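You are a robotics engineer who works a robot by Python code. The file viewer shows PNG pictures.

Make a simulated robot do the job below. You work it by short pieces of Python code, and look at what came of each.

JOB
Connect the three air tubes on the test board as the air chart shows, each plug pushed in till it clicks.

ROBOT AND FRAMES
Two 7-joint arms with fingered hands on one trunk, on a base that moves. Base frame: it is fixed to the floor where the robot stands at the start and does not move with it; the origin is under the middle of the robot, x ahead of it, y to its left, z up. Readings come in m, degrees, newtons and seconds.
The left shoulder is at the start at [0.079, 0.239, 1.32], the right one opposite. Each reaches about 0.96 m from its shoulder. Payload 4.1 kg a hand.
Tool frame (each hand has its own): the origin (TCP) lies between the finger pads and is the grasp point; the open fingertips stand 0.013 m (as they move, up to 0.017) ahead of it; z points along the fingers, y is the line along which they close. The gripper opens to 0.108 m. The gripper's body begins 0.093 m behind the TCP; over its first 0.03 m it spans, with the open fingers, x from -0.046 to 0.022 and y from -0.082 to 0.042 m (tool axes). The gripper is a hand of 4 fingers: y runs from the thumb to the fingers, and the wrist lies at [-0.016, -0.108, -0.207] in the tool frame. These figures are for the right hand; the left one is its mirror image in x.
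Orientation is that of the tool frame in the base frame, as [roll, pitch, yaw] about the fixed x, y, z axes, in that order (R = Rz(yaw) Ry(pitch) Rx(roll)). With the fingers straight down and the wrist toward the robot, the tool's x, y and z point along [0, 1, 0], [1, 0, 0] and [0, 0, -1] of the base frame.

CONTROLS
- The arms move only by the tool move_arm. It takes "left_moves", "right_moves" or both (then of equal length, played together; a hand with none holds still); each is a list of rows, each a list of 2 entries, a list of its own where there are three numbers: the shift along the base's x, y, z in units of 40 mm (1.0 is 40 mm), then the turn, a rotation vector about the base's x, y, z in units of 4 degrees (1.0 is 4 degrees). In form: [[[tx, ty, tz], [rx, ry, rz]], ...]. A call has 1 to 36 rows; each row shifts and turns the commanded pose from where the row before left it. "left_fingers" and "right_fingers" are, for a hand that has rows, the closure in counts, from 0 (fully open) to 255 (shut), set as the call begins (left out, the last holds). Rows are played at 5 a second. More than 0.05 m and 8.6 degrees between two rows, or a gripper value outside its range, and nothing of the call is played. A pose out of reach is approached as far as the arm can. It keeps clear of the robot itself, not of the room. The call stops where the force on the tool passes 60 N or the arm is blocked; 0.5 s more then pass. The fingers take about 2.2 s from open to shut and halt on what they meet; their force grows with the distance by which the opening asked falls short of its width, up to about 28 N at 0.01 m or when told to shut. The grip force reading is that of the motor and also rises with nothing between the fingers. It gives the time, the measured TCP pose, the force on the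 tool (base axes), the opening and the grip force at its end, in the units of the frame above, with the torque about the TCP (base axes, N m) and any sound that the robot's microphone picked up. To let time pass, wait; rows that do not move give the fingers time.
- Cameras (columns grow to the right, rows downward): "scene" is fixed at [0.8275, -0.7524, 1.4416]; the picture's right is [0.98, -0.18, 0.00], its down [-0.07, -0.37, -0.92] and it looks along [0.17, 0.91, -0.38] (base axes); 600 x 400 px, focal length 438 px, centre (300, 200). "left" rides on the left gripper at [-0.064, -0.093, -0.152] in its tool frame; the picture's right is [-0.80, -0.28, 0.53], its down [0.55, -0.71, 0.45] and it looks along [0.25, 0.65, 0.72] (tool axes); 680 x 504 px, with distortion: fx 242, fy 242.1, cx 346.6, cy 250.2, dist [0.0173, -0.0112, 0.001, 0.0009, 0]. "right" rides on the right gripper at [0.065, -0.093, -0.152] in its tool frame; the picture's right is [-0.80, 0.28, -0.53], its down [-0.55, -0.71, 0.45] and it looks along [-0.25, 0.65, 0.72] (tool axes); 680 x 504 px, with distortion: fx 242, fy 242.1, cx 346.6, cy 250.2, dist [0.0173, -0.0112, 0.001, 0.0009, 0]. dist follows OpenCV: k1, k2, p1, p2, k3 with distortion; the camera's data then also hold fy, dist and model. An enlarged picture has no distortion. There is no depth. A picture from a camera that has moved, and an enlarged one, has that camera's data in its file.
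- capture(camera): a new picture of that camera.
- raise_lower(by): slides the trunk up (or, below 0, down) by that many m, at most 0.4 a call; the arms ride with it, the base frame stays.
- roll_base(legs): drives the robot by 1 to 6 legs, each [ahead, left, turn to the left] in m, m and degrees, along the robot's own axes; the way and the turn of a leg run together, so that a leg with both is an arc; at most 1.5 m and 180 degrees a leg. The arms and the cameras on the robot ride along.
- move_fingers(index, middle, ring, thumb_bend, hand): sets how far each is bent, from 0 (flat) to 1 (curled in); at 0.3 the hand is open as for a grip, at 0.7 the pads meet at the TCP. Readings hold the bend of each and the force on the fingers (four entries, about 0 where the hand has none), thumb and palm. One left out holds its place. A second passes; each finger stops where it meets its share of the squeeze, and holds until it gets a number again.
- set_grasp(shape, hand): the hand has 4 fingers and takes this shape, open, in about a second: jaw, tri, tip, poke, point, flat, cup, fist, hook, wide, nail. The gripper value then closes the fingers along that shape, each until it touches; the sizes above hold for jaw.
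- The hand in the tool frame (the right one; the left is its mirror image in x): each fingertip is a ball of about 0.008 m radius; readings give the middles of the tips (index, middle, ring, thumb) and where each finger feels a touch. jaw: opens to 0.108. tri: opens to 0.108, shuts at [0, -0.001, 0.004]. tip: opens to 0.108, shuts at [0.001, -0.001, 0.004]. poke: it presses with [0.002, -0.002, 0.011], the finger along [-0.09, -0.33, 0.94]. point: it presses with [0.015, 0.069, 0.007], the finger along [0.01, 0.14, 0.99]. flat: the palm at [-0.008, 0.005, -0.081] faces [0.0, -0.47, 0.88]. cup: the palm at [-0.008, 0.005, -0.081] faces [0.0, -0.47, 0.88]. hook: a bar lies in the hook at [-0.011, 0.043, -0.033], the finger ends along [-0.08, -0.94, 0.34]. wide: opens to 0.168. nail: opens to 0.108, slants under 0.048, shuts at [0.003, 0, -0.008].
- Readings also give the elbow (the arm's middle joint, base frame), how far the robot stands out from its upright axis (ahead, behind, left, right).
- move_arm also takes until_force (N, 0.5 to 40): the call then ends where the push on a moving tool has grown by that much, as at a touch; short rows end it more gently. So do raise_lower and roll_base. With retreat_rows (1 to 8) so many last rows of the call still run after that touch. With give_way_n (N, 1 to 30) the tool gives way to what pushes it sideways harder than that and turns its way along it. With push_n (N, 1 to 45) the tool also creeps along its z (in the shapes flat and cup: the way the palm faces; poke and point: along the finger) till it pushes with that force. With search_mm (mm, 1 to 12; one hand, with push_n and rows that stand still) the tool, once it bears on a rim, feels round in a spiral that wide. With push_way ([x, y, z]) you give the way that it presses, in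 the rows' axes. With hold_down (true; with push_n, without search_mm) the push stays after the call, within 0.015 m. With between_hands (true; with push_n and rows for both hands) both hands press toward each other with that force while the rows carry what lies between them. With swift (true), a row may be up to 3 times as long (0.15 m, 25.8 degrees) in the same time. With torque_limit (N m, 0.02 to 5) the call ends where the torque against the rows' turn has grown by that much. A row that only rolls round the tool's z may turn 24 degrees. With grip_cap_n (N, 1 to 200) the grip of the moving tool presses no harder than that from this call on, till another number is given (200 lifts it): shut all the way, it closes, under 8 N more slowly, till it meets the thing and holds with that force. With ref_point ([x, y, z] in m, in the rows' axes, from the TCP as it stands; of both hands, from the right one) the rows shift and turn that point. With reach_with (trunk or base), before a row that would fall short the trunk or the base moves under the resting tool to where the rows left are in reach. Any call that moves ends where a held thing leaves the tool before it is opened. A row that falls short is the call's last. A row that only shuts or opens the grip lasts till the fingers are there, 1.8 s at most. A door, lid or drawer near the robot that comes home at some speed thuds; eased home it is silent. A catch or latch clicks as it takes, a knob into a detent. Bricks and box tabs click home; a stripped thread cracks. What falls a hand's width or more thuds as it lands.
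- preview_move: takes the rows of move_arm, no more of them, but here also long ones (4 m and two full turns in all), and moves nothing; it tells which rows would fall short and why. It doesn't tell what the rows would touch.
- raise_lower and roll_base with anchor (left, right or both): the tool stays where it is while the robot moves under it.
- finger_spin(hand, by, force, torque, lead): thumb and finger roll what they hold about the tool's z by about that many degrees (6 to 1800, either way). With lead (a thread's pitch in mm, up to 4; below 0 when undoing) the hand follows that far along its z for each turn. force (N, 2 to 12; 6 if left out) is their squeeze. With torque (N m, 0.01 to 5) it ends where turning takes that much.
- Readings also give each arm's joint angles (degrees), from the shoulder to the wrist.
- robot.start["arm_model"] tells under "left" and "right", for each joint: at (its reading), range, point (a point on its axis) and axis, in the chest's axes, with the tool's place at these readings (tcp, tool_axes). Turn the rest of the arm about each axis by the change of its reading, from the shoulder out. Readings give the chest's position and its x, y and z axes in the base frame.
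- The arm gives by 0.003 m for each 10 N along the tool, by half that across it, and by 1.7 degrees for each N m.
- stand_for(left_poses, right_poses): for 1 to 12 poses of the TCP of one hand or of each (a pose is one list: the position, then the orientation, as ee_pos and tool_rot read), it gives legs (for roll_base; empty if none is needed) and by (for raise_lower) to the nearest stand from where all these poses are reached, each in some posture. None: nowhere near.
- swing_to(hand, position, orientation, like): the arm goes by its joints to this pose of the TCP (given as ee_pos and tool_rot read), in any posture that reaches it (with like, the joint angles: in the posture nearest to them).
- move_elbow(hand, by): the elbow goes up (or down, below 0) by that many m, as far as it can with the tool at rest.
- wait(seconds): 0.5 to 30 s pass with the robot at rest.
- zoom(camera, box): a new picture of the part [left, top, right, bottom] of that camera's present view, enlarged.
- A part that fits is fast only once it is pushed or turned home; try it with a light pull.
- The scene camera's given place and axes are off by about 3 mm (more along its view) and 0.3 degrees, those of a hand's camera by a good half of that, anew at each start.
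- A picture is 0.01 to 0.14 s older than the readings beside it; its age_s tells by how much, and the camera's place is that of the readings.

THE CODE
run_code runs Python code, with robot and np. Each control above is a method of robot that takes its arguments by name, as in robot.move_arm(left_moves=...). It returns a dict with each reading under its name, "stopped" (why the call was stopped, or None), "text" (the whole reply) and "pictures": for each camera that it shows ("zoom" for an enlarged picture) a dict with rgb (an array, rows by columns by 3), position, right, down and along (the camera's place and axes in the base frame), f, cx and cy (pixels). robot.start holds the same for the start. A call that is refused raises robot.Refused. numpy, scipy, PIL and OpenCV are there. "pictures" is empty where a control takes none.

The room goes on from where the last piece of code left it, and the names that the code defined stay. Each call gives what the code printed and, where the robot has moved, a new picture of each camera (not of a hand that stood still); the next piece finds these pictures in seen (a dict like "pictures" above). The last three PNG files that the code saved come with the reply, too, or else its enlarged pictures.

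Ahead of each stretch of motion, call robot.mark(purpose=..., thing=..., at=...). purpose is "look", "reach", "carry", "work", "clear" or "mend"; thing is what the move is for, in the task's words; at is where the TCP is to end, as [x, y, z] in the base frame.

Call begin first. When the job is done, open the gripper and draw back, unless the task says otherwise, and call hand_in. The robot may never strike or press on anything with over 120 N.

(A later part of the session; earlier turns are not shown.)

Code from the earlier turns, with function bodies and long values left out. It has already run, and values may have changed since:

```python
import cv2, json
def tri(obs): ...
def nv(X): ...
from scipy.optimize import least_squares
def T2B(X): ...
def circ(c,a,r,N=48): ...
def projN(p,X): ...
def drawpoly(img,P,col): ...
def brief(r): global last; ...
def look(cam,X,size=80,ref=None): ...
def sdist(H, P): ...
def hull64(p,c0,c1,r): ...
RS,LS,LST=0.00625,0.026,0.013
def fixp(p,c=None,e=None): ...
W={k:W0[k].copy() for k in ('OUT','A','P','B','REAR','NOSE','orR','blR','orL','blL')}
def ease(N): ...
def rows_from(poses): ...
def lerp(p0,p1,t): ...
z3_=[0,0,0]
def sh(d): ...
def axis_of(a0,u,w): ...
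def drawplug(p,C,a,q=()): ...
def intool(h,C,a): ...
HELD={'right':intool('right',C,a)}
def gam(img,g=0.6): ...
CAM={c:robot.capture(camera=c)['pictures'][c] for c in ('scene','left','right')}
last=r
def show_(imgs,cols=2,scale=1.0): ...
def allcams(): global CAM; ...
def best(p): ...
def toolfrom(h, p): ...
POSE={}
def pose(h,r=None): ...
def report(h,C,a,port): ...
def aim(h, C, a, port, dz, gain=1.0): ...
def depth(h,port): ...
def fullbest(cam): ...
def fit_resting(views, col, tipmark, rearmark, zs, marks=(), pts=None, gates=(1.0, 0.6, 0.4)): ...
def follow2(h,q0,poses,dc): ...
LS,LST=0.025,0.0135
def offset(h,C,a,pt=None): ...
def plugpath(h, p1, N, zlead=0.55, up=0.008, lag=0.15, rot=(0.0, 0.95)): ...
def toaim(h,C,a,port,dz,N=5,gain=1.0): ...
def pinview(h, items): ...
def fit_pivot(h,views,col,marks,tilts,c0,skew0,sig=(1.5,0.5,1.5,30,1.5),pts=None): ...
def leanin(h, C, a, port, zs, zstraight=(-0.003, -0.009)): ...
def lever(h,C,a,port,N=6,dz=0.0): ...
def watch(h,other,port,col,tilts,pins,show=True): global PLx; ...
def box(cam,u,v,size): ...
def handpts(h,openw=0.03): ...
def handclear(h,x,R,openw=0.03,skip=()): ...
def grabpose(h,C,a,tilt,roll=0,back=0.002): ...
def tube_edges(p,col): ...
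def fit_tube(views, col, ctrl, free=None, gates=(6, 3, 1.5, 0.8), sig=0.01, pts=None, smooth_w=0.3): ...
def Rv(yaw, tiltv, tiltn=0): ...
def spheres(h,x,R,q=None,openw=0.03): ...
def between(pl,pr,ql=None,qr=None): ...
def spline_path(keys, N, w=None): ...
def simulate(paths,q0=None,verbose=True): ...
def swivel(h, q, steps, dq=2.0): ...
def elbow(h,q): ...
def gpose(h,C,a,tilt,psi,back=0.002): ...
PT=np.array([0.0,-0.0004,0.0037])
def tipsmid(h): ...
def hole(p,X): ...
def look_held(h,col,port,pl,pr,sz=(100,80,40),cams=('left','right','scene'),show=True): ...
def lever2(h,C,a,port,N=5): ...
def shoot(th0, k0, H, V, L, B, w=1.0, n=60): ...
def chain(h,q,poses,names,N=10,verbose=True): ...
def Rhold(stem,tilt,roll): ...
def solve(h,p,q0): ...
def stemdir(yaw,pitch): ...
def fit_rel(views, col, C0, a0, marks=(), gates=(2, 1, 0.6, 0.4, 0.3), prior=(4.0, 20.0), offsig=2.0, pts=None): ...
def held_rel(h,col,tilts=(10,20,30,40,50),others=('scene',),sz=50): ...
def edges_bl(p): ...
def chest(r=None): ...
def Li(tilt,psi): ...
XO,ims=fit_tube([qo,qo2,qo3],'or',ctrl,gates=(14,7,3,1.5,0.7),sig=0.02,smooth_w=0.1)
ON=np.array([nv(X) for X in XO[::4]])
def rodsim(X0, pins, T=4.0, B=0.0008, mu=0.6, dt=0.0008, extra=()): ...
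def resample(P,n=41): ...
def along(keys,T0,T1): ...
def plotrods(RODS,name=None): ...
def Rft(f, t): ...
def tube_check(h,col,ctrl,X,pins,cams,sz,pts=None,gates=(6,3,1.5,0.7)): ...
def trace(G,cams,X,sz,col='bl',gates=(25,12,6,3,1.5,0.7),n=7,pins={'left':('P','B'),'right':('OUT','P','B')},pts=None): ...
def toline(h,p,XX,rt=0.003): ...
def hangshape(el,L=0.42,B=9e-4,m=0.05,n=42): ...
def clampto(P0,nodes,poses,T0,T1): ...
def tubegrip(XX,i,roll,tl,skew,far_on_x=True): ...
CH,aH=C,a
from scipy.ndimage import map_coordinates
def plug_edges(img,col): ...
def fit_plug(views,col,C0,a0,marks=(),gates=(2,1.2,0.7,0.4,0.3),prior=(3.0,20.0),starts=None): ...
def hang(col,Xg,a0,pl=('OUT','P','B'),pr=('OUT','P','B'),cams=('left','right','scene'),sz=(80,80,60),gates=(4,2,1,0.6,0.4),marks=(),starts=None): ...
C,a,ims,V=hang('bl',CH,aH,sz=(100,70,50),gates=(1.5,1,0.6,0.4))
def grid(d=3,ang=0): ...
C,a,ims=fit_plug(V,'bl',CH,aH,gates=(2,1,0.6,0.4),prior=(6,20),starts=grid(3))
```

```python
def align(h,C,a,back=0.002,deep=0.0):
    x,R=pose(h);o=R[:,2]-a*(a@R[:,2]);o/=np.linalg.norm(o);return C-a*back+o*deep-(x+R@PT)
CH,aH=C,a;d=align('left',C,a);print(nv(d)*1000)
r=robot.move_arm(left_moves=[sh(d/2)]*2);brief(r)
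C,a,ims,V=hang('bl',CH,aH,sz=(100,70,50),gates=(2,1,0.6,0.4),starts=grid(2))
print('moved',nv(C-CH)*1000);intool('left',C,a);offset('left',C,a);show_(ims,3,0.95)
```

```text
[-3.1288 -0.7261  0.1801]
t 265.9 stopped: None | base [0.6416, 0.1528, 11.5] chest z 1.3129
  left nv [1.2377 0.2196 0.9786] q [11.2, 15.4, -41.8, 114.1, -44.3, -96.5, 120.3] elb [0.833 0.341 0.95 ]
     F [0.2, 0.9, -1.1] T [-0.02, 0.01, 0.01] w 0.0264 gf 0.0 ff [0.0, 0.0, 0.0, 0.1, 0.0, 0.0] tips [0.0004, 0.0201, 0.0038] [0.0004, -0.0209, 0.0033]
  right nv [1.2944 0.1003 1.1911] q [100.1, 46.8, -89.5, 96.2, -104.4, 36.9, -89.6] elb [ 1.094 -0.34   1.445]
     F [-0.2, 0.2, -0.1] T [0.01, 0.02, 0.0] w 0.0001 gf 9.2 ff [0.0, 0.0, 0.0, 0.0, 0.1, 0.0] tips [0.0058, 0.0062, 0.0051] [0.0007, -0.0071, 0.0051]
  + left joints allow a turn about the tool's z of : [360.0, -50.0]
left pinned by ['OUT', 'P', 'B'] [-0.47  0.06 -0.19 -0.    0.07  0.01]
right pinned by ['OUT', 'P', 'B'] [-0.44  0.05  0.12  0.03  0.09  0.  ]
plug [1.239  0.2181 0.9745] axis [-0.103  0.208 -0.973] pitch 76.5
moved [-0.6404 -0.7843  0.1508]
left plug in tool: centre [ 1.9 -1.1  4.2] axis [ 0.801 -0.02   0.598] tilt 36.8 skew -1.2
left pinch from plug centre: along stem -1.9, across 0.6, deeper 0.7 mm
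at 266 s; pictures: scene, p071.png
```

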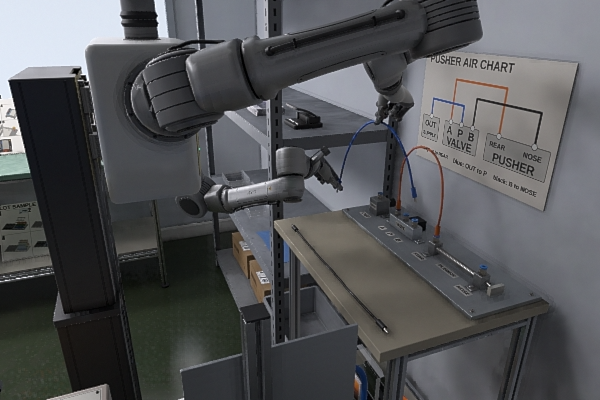

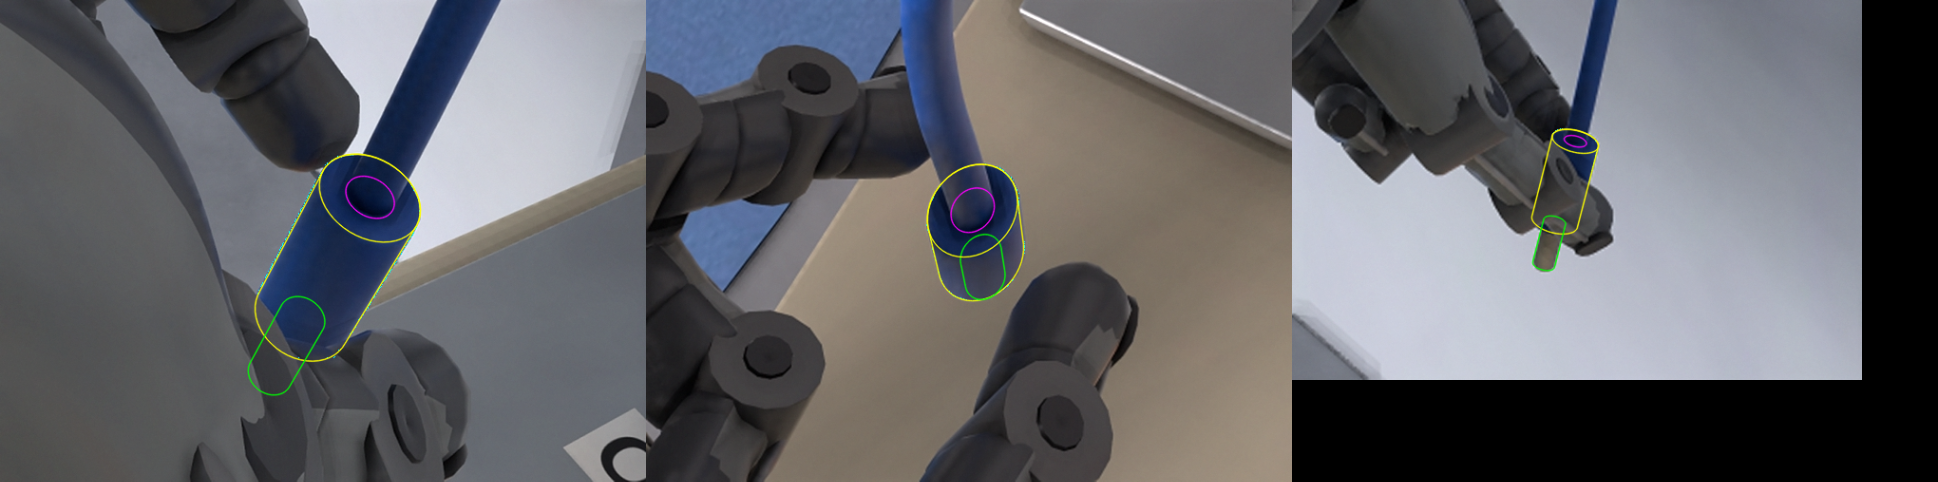

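```python
CH,aH=C,a;d=align('left',C,a,deep=-0.0005)
r=robot.move_arm(left_moves=[sh(d),sh(z3_)],left_fingers=255,grip_cap_n=200);brief(r)
C,a,ims,V=hang('bl',CH,aH,sz=(100,70,50),gates=(1.5,1,0.6,0.4),starts=grid(1.5))
print('moved',nv(C-CH)*1000);HELD['left']=intool('left',C,a);offset('left',C,a,tipsmid('left'));show_(ims,3,0.95)
```

```text
t 266.8 stopped: None | base [0.6416, 0.1528, 11.5] chest z 1.3129
  left nv [1.2366 0.2186 0.9794] q [11.1, 15.3, -41.9, 114.3, -44.5, -96.7, 120.2] elb [0.829 0.343 0.951]
     F [-0.5, 0.5, 0.2] T [0.0, 0.01, 0.02] w 0.0093 gf 10.0 ff [1.1, 0.0, 0.1, 0.0, 1.1, 0.1] tips [-0.0006, 0.0119, 0.0049] [0.0003, -0.0149, 0.0031]
  right nv [1.2945 0.1002 1.1911] q [100.1, 46.8, -89.5, 96.2, -104.4, 36.9, -89.6] elb [ 1.094 -0.34   1.445]
     F [0.2, -0.2, -0.3] T [0.03, -0.03, 0.04] w 0.0001 gf 10.5 ff [0.0, 0.0, 0.1, 0.0, 0.0, 0.1] tips [0.0058, 0.0062, 0.0051] [0.0007, -0.0071, 0.0051]
  + left_touch : [[-0.0012, 0.0046, 0.0037], None, None, [0.0, -0.0077, 0.0041]]
  + left joints allow a turn about the tool's z of : [360.0, -50.0]
left pinned by ['OUT', 'P', 'B'] [-1.33 -0.25 -0.1  -0.06  0.14  0.01]
right pinned by ['OUT', 'P', 'B'] [-0.44  0.05  0.11  0.03  0.09  0.  ]
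plug [1.2392 0.2165 0.9738] axis [-0.109  0.201 -0.974] pitch 76.8
moved [ 0.1749 -1.5639 -0.6857]
left plug in tool: centre [ 1.3 -1.8  6. ] axis [ 0.802 -0.029  0.596] tilt 36.6 skew -1.6
left pinch from plug centre: along stem -2.3, across 0.2, deeper -0.7 mm
at 267 s; pictures: scene, left, p072.png
```

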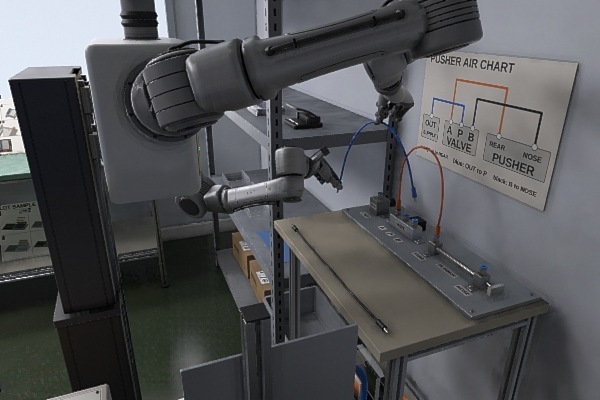

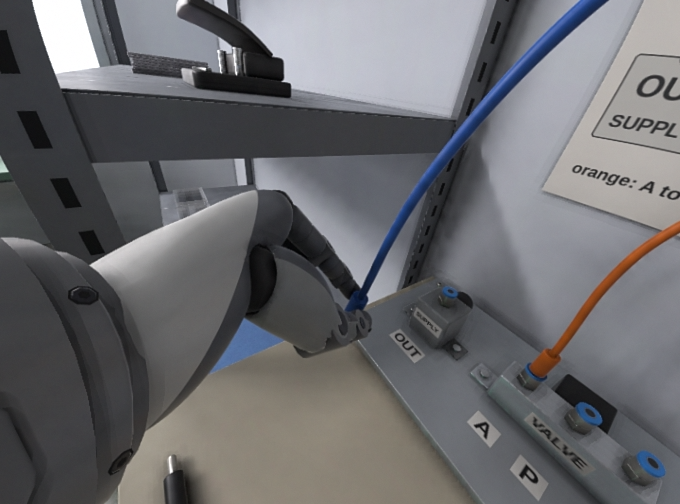

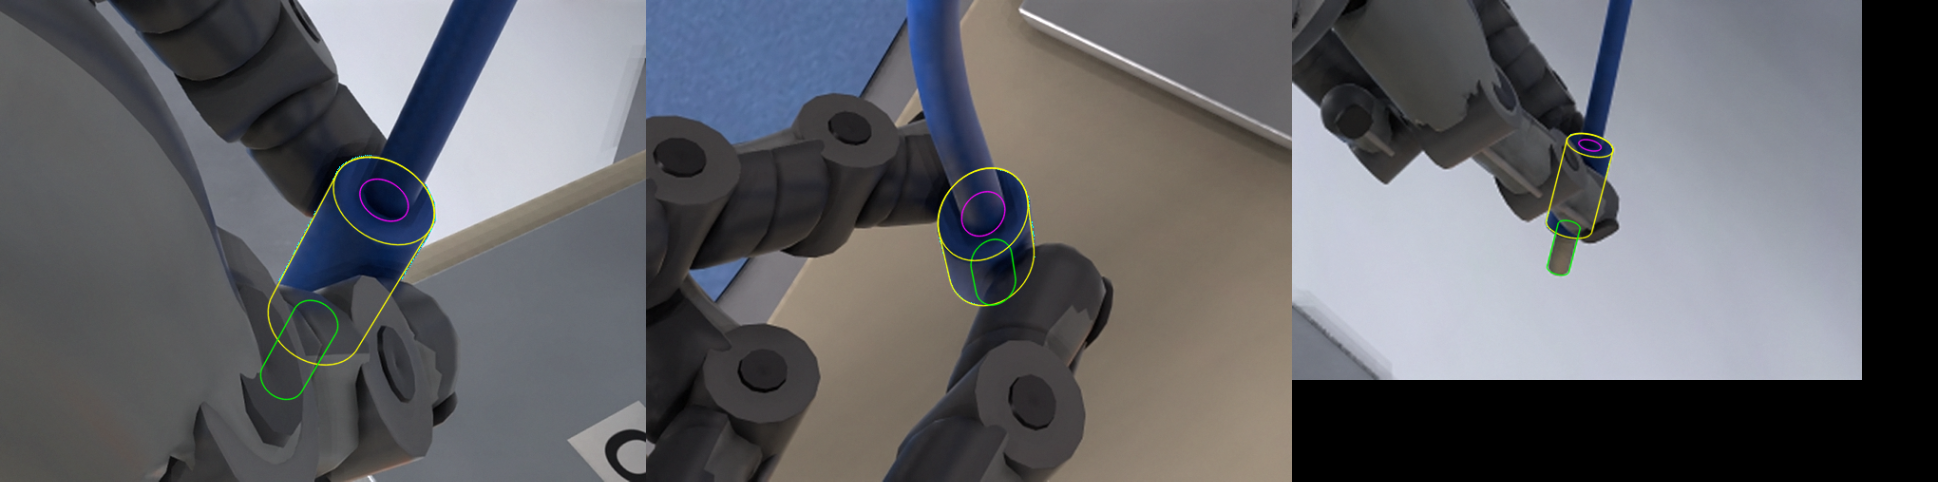

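```python
def carry(h,o,C,a,port,ro,N,dz=0.009,still=0):
    tA=aim(h,C,a,port,dz);p0=pose(h);c=HELD[h][0];C0=p0[0]+p0[1]@c;C1=tA[0]+tA[1]@c;ph=[]
    for t in ease(N):
        R=lerp(p0,tA,min(1,t/0.9))[1];f=np.sin(np.pi/2*min(1,t/0.92));f=0.5*f+0.5*min(1,t/0.92)
        Cc=np.r_[C0[:2]+f*(C1-C0)[:2],C0[2]+(C1-C0)[2]*t**1.6+max(0,0.012-(C0-C1)[2]/3)*np.sin(np.pi*t)];ph.append((Cc-R@c,R))
    po=[lerp(pose(o),ro,t) for t in ease(N)]
    print('chord',[round(float(np.linalg.norm(p[0]+p[1]@c-q[0])),3) for p,q in zip(ph,po)][::2])
    return {h:[ph[0]]*still+ph,o:[po[0]]*still+po},tA
rO=(T2B([1.365,0.112,1.168]),Rv(-14,32))
PP,tA=carry('left','right',C,a,'OUT',rO,14,still=2);qs=simulate(PP);print(toline('right',rO,XO))
robot.mark(purpose='carry',thing='blue plug to port OUT',at=[float(v) for v in tA[0]])
r=robot.move_arm(**{h+'_moves':rows_from(PP[h]) for h in PP});brief(r)
def look_held(h,col,port,pl,pr,sz=(100,70,40),cams=('left','right','scene'),show=True):
    x,R=pose(h);C,a,ims,V=hang(col,x+R@HELD[h][0],R@HELD[h][1],pl=pl,pr=pr,sz=sz,cams=cams,gates=(2,1,0.6,0.4),starts=grid(1.5,8))
    HELD[h]=intool(h,C,a);report(h,C,a,port);offset(h,C,a,tipsmid(h))
    for im,v in zip(ims,V):
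        if v['cam']!=h: drawpoly(im,projN(v,np.array([W[port],W[port]+[0,0,0.05]]))-0.5,(255,0,0));drawpoly(im,projN(v,circ(W[port],[0,0,1],0.0037))-0.5,(255,0,0))
    if show: show_(ims+[gam(v['rgb'],0.65) for v in V],len(V),0.95)
    return C,a
C,a=look_held('left','bl','OUT',('P','B'),('P','B','NOSE'))
```

```text
chord [0.252, 0.246, 0.237, 0.23, 0.228, 0.228, 0.23, 0.23]
left end q [ 23.  13. -33.  93. -34. -79. 133.] arm (0.032, 'rpost') hand (0.029, 'OUT', 12) max dq 2.4
right end q [ 102.   37.  -91.   86. -115.   49.  -68.] arm (0.185, 'wall') hand (0.091, 'wall', 6) max dq 2.1
between ((0.049, 52, 12), 12)
0.049
t 270.5 stopped: None | base [0.6416, 0.1528, 11.5] chest z 1.3142
  left nv [1.385  0.2185 0.9693] q [22.9, 13.0, -32.7, 92.3, -34.6, -78.5, 133.0] elb [0.91  0.32  0.978]
     F [-0.7, -0.6, 0.7] T [-0.01, 0.01, 0.0] w 0.0077 gf 27.5 ff [26.2, 0.0, 0.1, 0.0, 26.0, 0.0] tips [-0.0013, 0.0088, 0.0035] [-0.0001, -0.0128, 0.0016]
  right nv [1.3666 0.1129 1.1672] q [101.6, 36.7, -90.7, 86.2, -116.1, 49.8, -68.3] elb [ 1.118 -0.277  1.439]
     F [0.3, -0.3, 0.5] T [0.01, 0.0, 0.01] w 0.0001 gf 9.9 ff [0.0, 0.0, 0.0, 0.0, 0.1, 0.1] tips [0.0058, 0.0062, 0.0051] [0.0007, -0.0071, 0.0051]
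  + left_touch : [[-0.002, 0.0048, 0.0038], None, None, [-0.0009, -0.007, 0.0028]]
  + left joints allow a turn about the tool's z of : [230.0, -100.0]
  + right joints allow a turn about the tool's z of : [120.0, -170.0]
no port seen
right pinned by ['P', 'B'] [ 0.25 -0.03  0.1  -0.01 -0.06 -0.  ]
plug [1.3865 0.2148 0.9637] axis [-0.003  0.    -1.   ] pitch 89.8
left plug in tool: centre [ 1.  -1.7  5.1] axis [ 0.802 -0.036  0.597] tilt 36.7 skew -2.0
left tip - port (n,v,z mm) [-0.4 -0.4  9.1] axis [-0.003  0.    -1.   ] lean deg 0.2
left pinch from plug centre: along stem -2.8, across -0.4, deeper -1.0 mm
at 271 s; pictures: scene, right, left, p073.png
```

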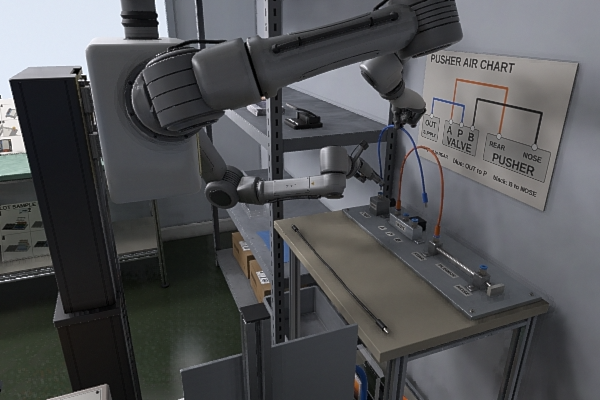

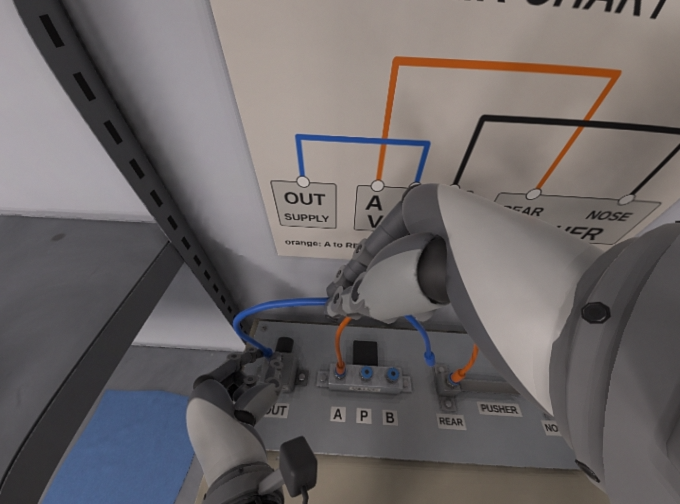

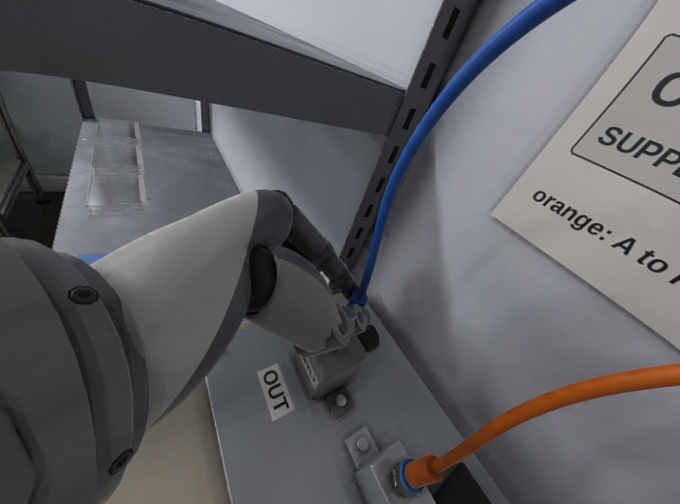

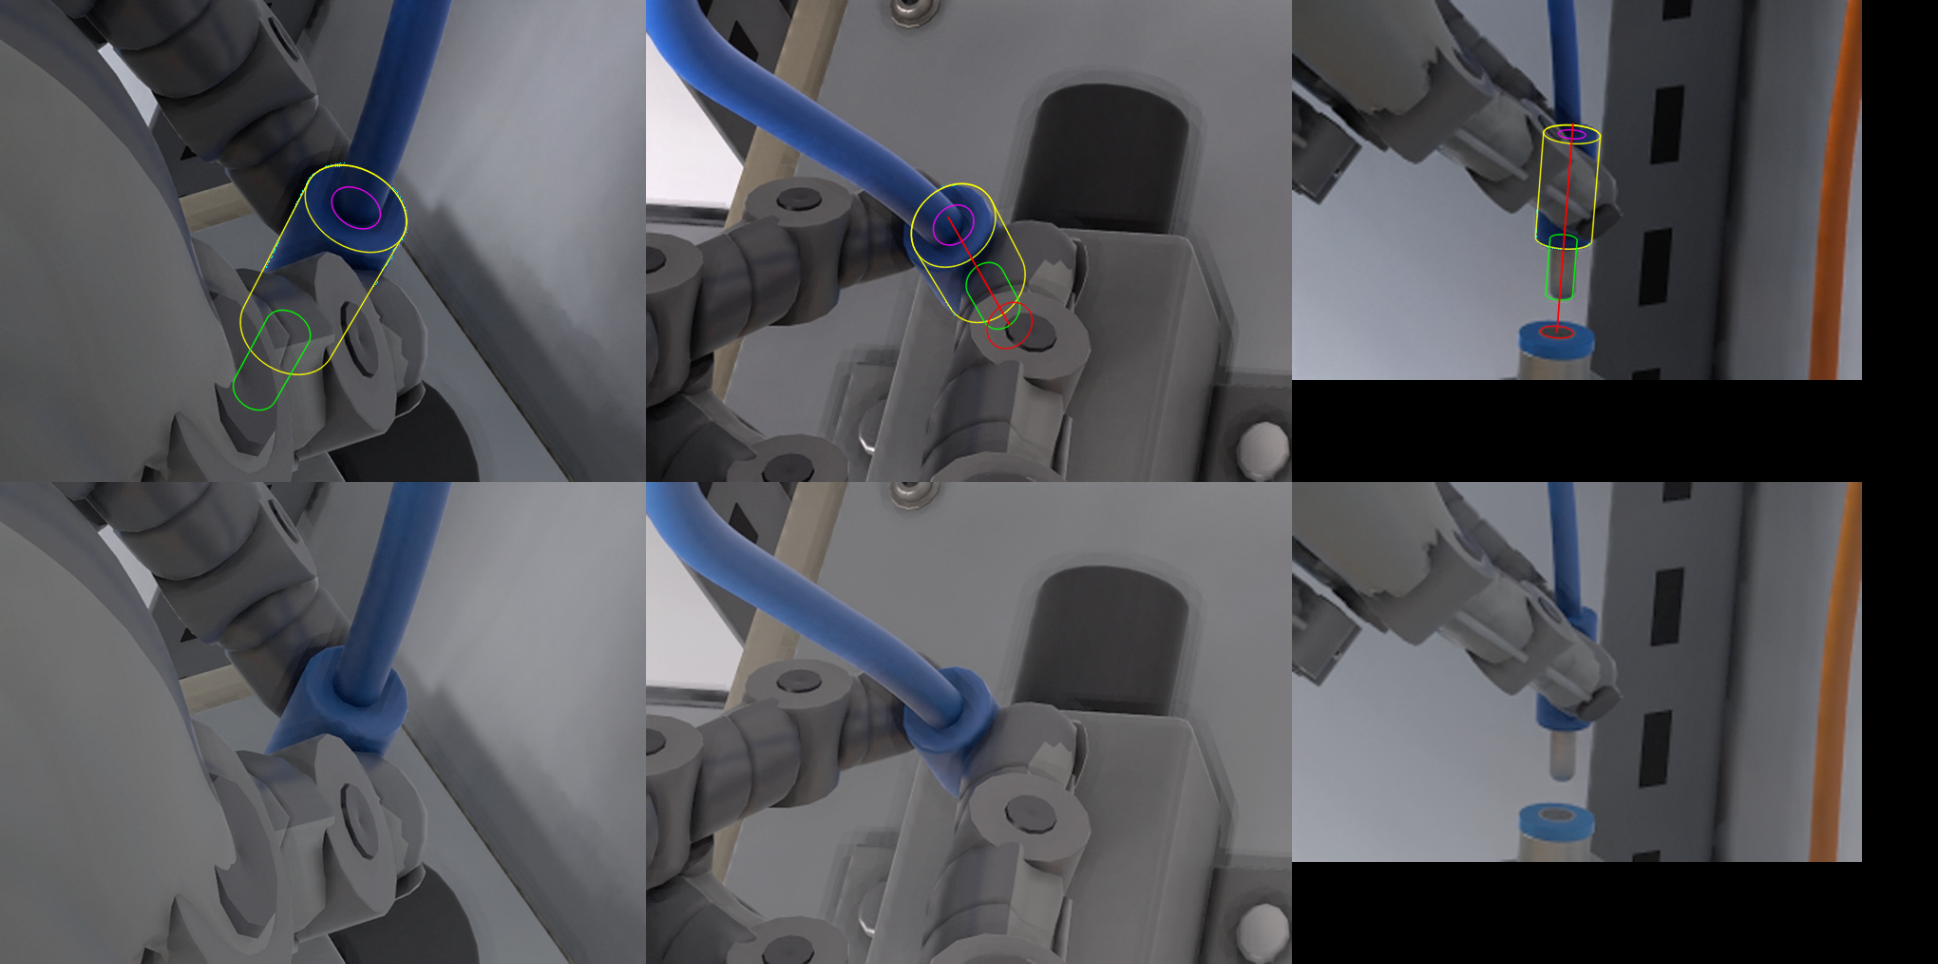

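```python
robot.mark(purpose='work',thing='push the blue plug into port OUT',at=[float(v) for v in pose('left')[0]+[0,0,-0.0225]])
rows=[sh(T2B([-0.0001,0.0005,-0.003])),sh([0,0,-0.003]),sh([0,0,-0.003]),sh([0,0,-0.002]),sh([0,0,-0.002])]
r=robot.move_arm(left_moves=rows,until_force=3);brief(r)
C,a=look_held('left','bl','OUT',(),('P','B','NOSE'))
```

```text
t 272.5 stopped: stopped in row 5 (left hand): the force on the tool changed by as much as was asked; the commanded pose now lies on the row's line, as far along as the tool got | base [0.6416, 0.1528, 11.5] chest z 1.3142
  left nv [1.3831 0.2196 0.9589] q [22.4, 12.8, -32.8, 91.3, -35.2, -77.4, 133.8] elb [0.906 0.32  0.978]
     F [-0.3, -0.3, 0.5] T [-0.03, -0.01, 0.0] w 0.0077 gf 28.1 ff [25.9, 0.0, 0.0, 0.0, 26.6, 0.1] tips [-0.0013, 0.0088, 0.0035] [-0.0001, -0.0128, 0.0016]
  right nv [1.3664 0.1131 1.1672] q [101.7, 36.7, -90.7, 86.2, -116.1, 49.8, -68.2] elb [ 1.118 -0.277  1.439]
     F [0.5, 1.0, -0.3] T [-0.01, 0.0, -0.01] w 0.0001 gf 10.6 ff [0.0, 0.1, 0.1, 0.1, 0.0, 0.0] tips [0.0058, 0.0062, 0.0051] [0.0007, -0.0071, 0.0051]
  + left_touch : [[-0.0022, 0.005, 0.0042], None, None, [-0.0006, -0.007, 0.0025]]
  + left joints allow a turn about the tool's z of : [230.0, -100.0]
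  + stopped in row 5 (left hand) : the force on the tool changed by as much as was asked; the commanded pose now lies on the row's line, as far along as the tool got
no port seen
right pinned by ['P', 'B'] [ 0.26 -0.    0.1  -0.   -0.06  0.  ]
plug [1.3883 0.2177 0.9536] axis [-0.041 -0.029 -0.999] pitch 87.1
left plug in tool: centre [ 1.7 -0.7  6.9] axis [ 0.818 -0.075  0.57 ] tilt 34.9 skew -4.3
left tip - port (n,v,z mm) [ 0.3  1.7 -0.9] axis [-0.041 -0.029 -0.999] lean deg 2.9
left pinch from plug centre: along stem -4.3, across -1.6, deeper -2.2 mm
at 272 s; pictures: scene, left, p074.png
```

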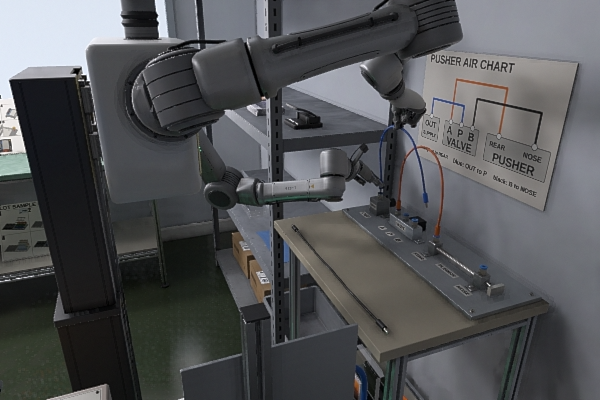

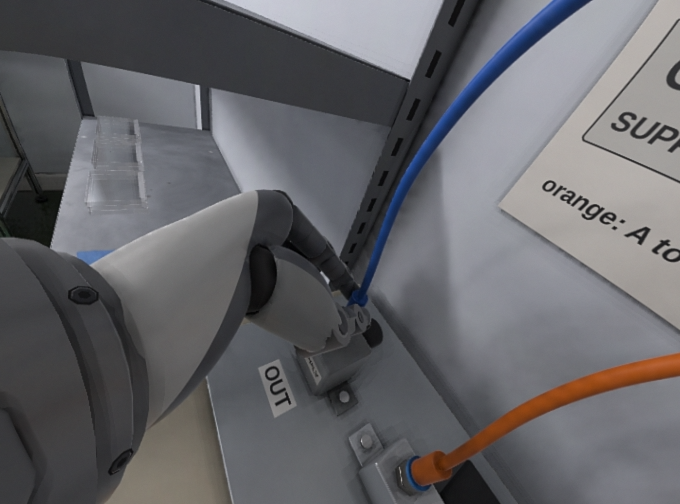

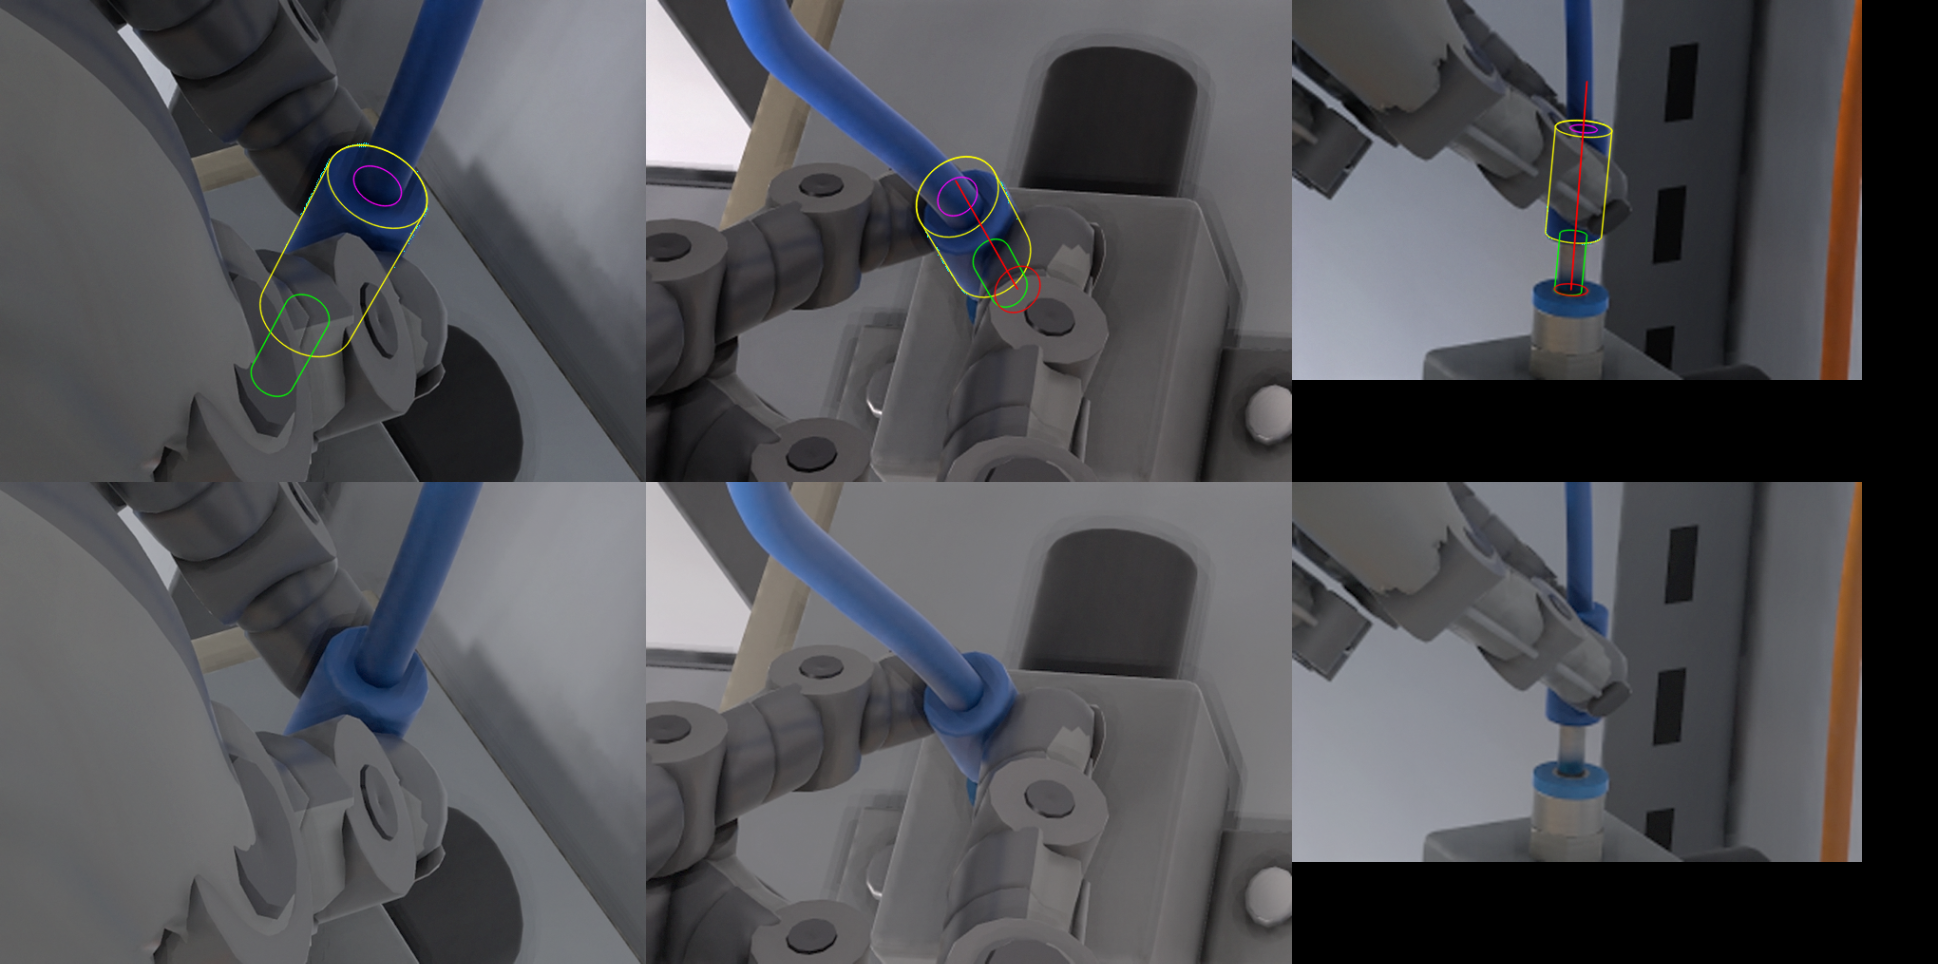

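```python
z0=last['left_ee_pos'][2];d=T2B([0.0006,-0.0005,0])
r=robot.move_arm(left_moves=[sh(d/2)]*2+[sh(z3_)]*2,push_n=4,push_way=[0,0,-1]);print(r['left_mean force'],(z0-r['left_ee_pos'][2])*1000)
if z0-r['left_ee_pos'][2]>0.0008:
    r=robot.move_arm(left_moves=[sh(z3_)]*10,push_n=20,push_way=[0,0,-1])
brief(r);print('sank',(z0-r['left_ee_pos'][2])*1000)
allcams();show_([gam(look('scene',W['OUT']+[0,0,0.012],40)['rgb'],0.65),gam(look('right',W['OUT']+[0,0,0.012],70)['rgb'],0.65)],2)
```

```text
[-0.75, -1.77, 1.39] 1.5999999999999348
t 276.3 stopped: None | base [0.6416, 0.1528, 11.5] chest z 1.3153
  left nv [1.383  0.2179 0.9442] q [21.6, 12.4, -32.9, 88.8, -36.5, -74.5, 136.2] elb [0.902 0.319 0.971]
     F [0.8, -2.0, 17.2] T [-0.08, -0.05, 0.01] w 0.0077 gf 27.9 ff [29.1, 0.0, 0.0, 0.1, 30.3, 0.0] tips [-0.0021, 0.0103, 0.0039] [-0.0006, -0.0114, 0.0016]
  right nv [1.3647 0.1125 1.167 ] q [101.6, 36.6, -90.7, 85.9, -116.0, 49.7, -68.5] elb [ 1.118 -0.277  1.439]
     F [0.4, -1.0, -0.6] T [0.01, 0.0, 0.01] w 0.0001 gf 10.3 ff [0.1, 0.0, 0.0, 0.1, 0.0, 0.1] tips [0.0058, 0.0062, 0.0051] [0.0007, -0.0071, 0.0051]
  + left_mean force : [-0.42, -2.19, 11.82]
  + left_touch : [[-0.0019, 0.0063, 0.0038], None, None, [-0.0007, -0.0074, 0.003]]
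  + right_mean force : [0.06, 0.03, -0.49]
  + left joints allow a turn about the tool's z of : [230.0, -100.0]
  + heard : snap
sank 14.699999999999935
at 276 s; pictures: scene, left, p075.png
```

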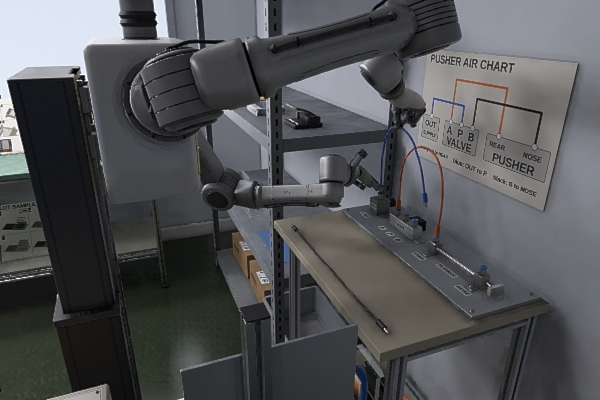

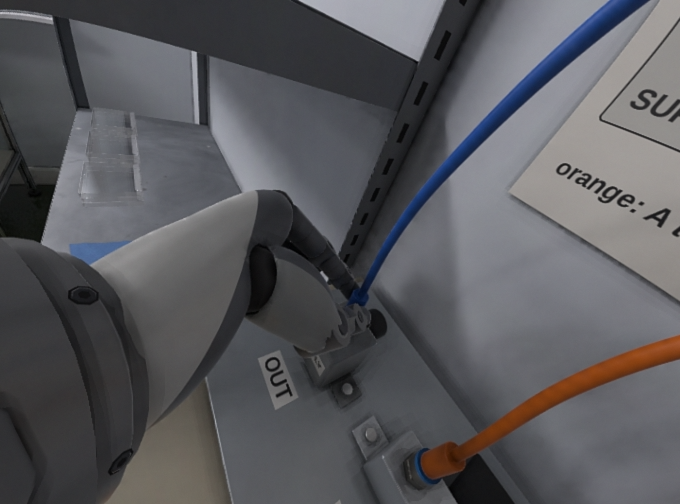

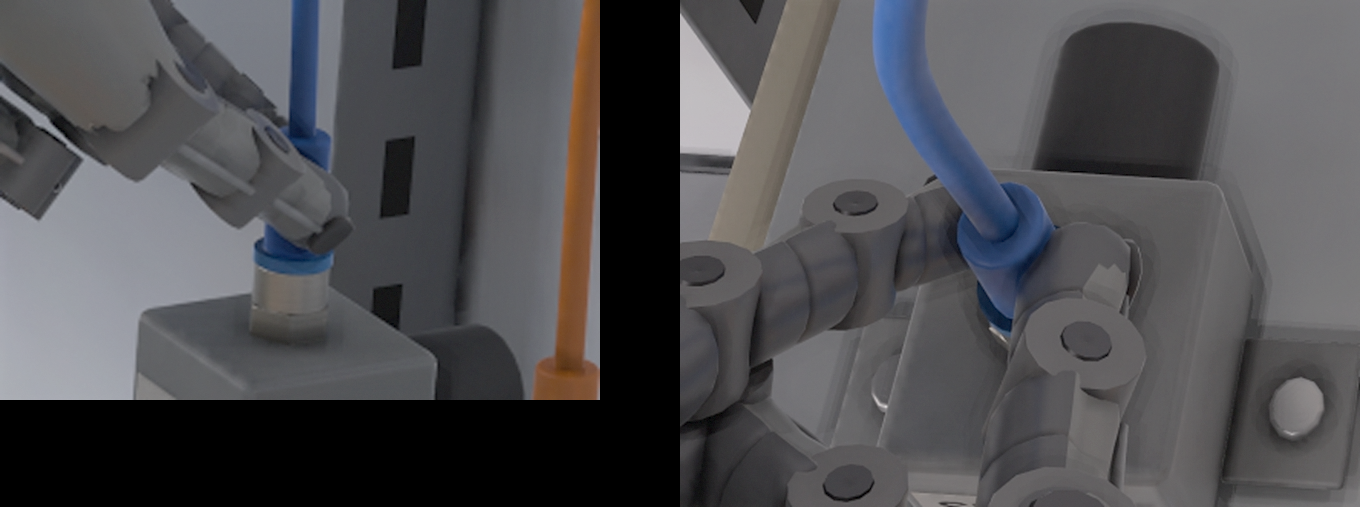

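```python
x,R=pose('left');print(nv(x),last['left_wrist_force'])
robot.mark(purpose='work',thing='blue tube: light pull on the plug in OUT',at=[float(v) for v in x+[0,0,0.004]])
r=robot.move_arm(left_moves=[sh([0,0,0.002])]*7+[sh([0,0,0])]*2);brief(r)
```

```text
[1.383  0.2179 0.9442] [0.8, -2.0, 17.2]
t 278.6 stopped: None | base [0.6415, 0.1528, 11.5] chest z 1.3152
  left nv [1.3844 0.2163 0.9459] q [21.6, 12.1, -32.3, 89.8, -36.0, -75.5, 134.5] elb [0.903 0.317 0.973]
     F [-0.8, -2.1, -8.1] T [-0.03, 0.01, -0.06] w 0.0076 gf 27.9 ff [24.2, 0.0, 0.0, 0.0, 26.9, 0.0] tips [-0.0026, 0.0095, 0.0041] [0.0002, -0.0132, 0.0013]
  right nv [1.3656 0.1122 1.1668] q [101.7, 36.7, -90.6, 86.3, -116.2, 49.9, -68.1] elb [ 1.115 -0.279  1.437]
     F [0.1, 0.0, -0.6] T [0.0, 0.04, 0.02] w 0.0001 gf 9.6 ff [0.0, 0.0, 0.1, 0.0, 0.1, 0.1] tips [0.0058, 0.0062, 0.0051] [0.0007, -0.0071, 0.0051]
  + left_mean force : [-0.94, -2.95, -8.11]
  + left_touch : [[-0.0005, 0.0051, 0.0029], None, None, [-0.001, -0.0077, 0.0028]]
  + right_mean force : [-0.23, -0.09, -0.56]
  + left joints allow a turn about the tool's z of : [230.0, -100.0]
at 279 s; pictures: scene
```

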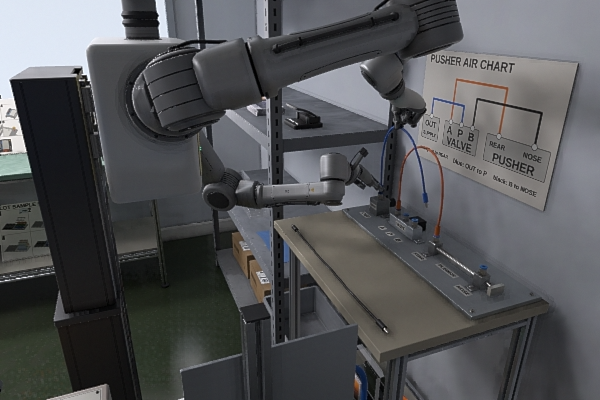

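```python
allcams()
Xg=T2B([1.37,-0.01,0.98])
V=[look('scene',Xg,90),look('right',Xg,140),look('left',Xg,200)]
show_([gam(v['rgb'],0.7) for v in V]+[gam(CAM['right']['rgb'],0.7),gam(CAM['left']['rgb'],0.7)],3,0.9)
```

```text
at 279 s; pictures: p076.png
```

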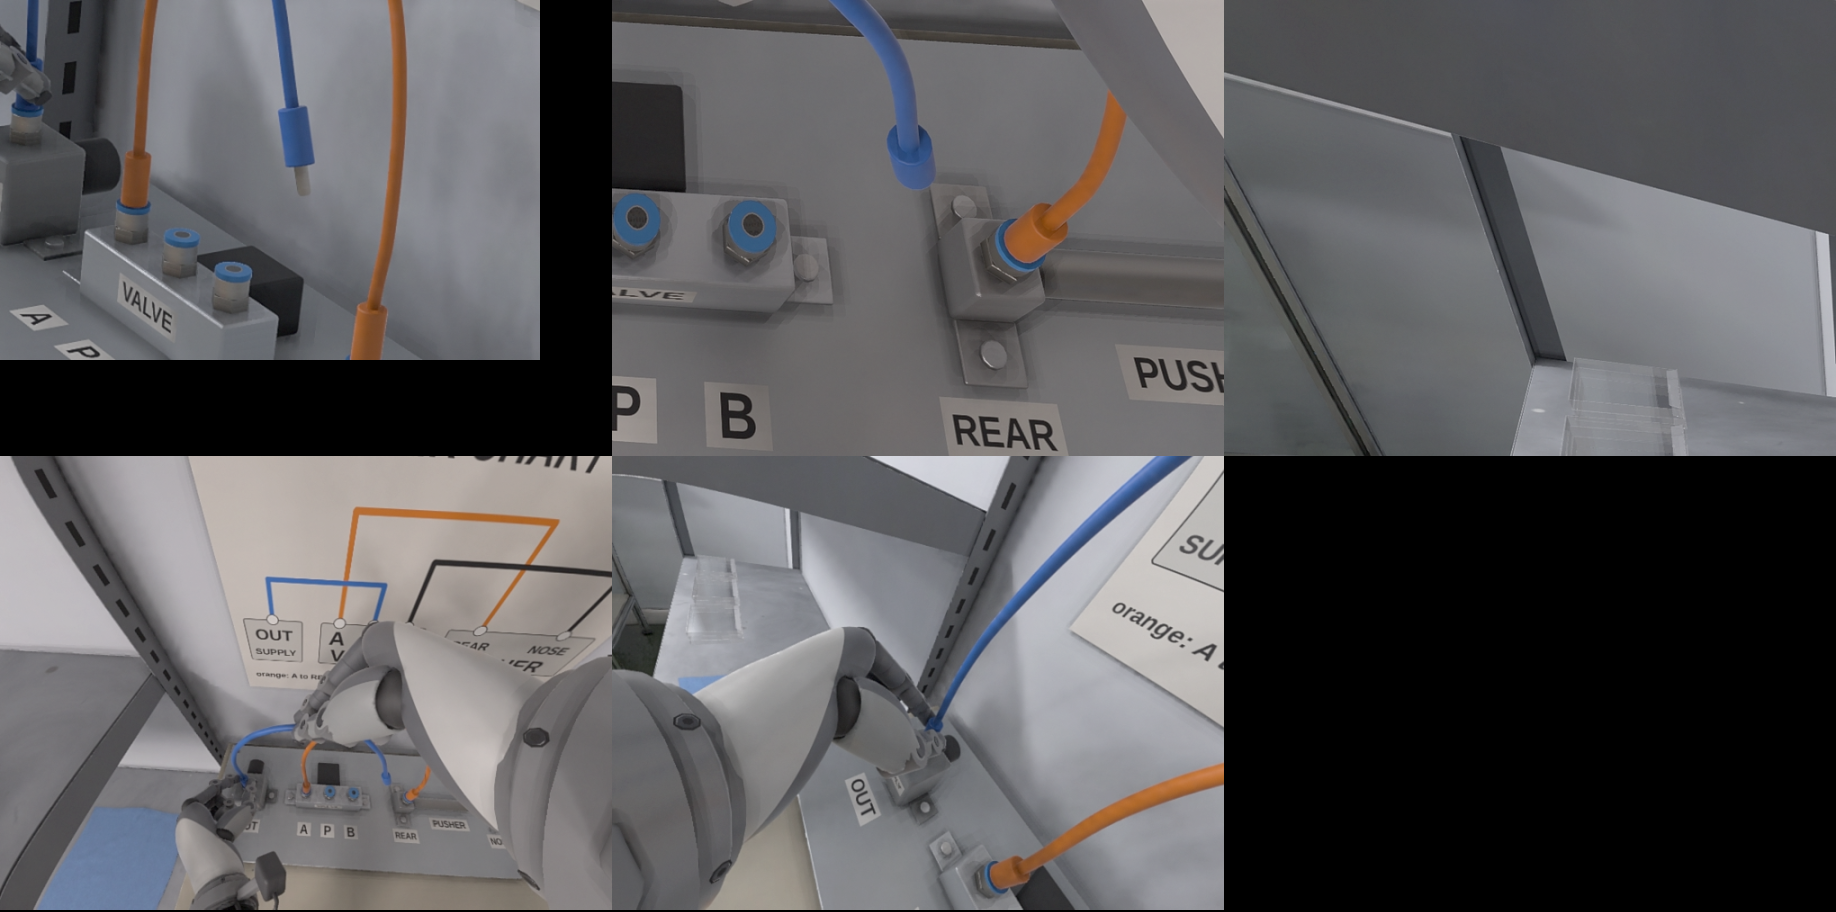

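```python
Xg,e=tri([(fixp(V[0]),296/0.9,136/0.9),(fixp(V[1]),(911-612)/0.9,158/0.9)]);print(nv(Xg),e)
C,a,ims,V=hang('bl',Xg,T2B([0.05,-0.15,-0.98])/np.linalg.norm([0.05,-0.15,-0.98]),pr=('P','B'),cams=('right','scene'),sz=(80,60,40),starts=grid(3,10))
Xm=T2B([1.38,0.06,1.08])
V2=[look('scene',Xm,150),look('right',Xm,260)]
show_(ims+[gam(v['rgb'],0.7) for v in V2],2,1.2)
print(np.round(ON[::len(ON)//12],3))
```

```text
[ 1.3854 -0.0059  0.995 ] [0.4, 0.4]
right pinned by ['P', 'B'] [-0.06 -0.12  0.01 -0.03  0.01 -0.01]
plug [ 1.3856 -0.0065  0.9946] axis [ 0.031 -0.341 -0.94 ] pitch 70.0
[[ 1.388  0.111  0.94 ]
 [ 1.386  0.115  0.976]
 [ 1.388  0.118  1.012]
 [ 1.394  0.115  1.049]
 [ 1.398  0.101  1.084]
 [ 1.399  0.076  1.113]
 [ 1.4    0.043  1.123]
 [ 1.403  0.009  1.115]
 [ 1.404 -0.018  1.097]
 [ 1.402 -0.036  1.076]
 [ 1.398 -0.05   1.049]
 [ 1.395 -0.06   1.017]
 [ 1.39  -0.068  0.982]
 [ 1.385 -0.072  0.946]]
at 279 s; pictures: p077.png
```

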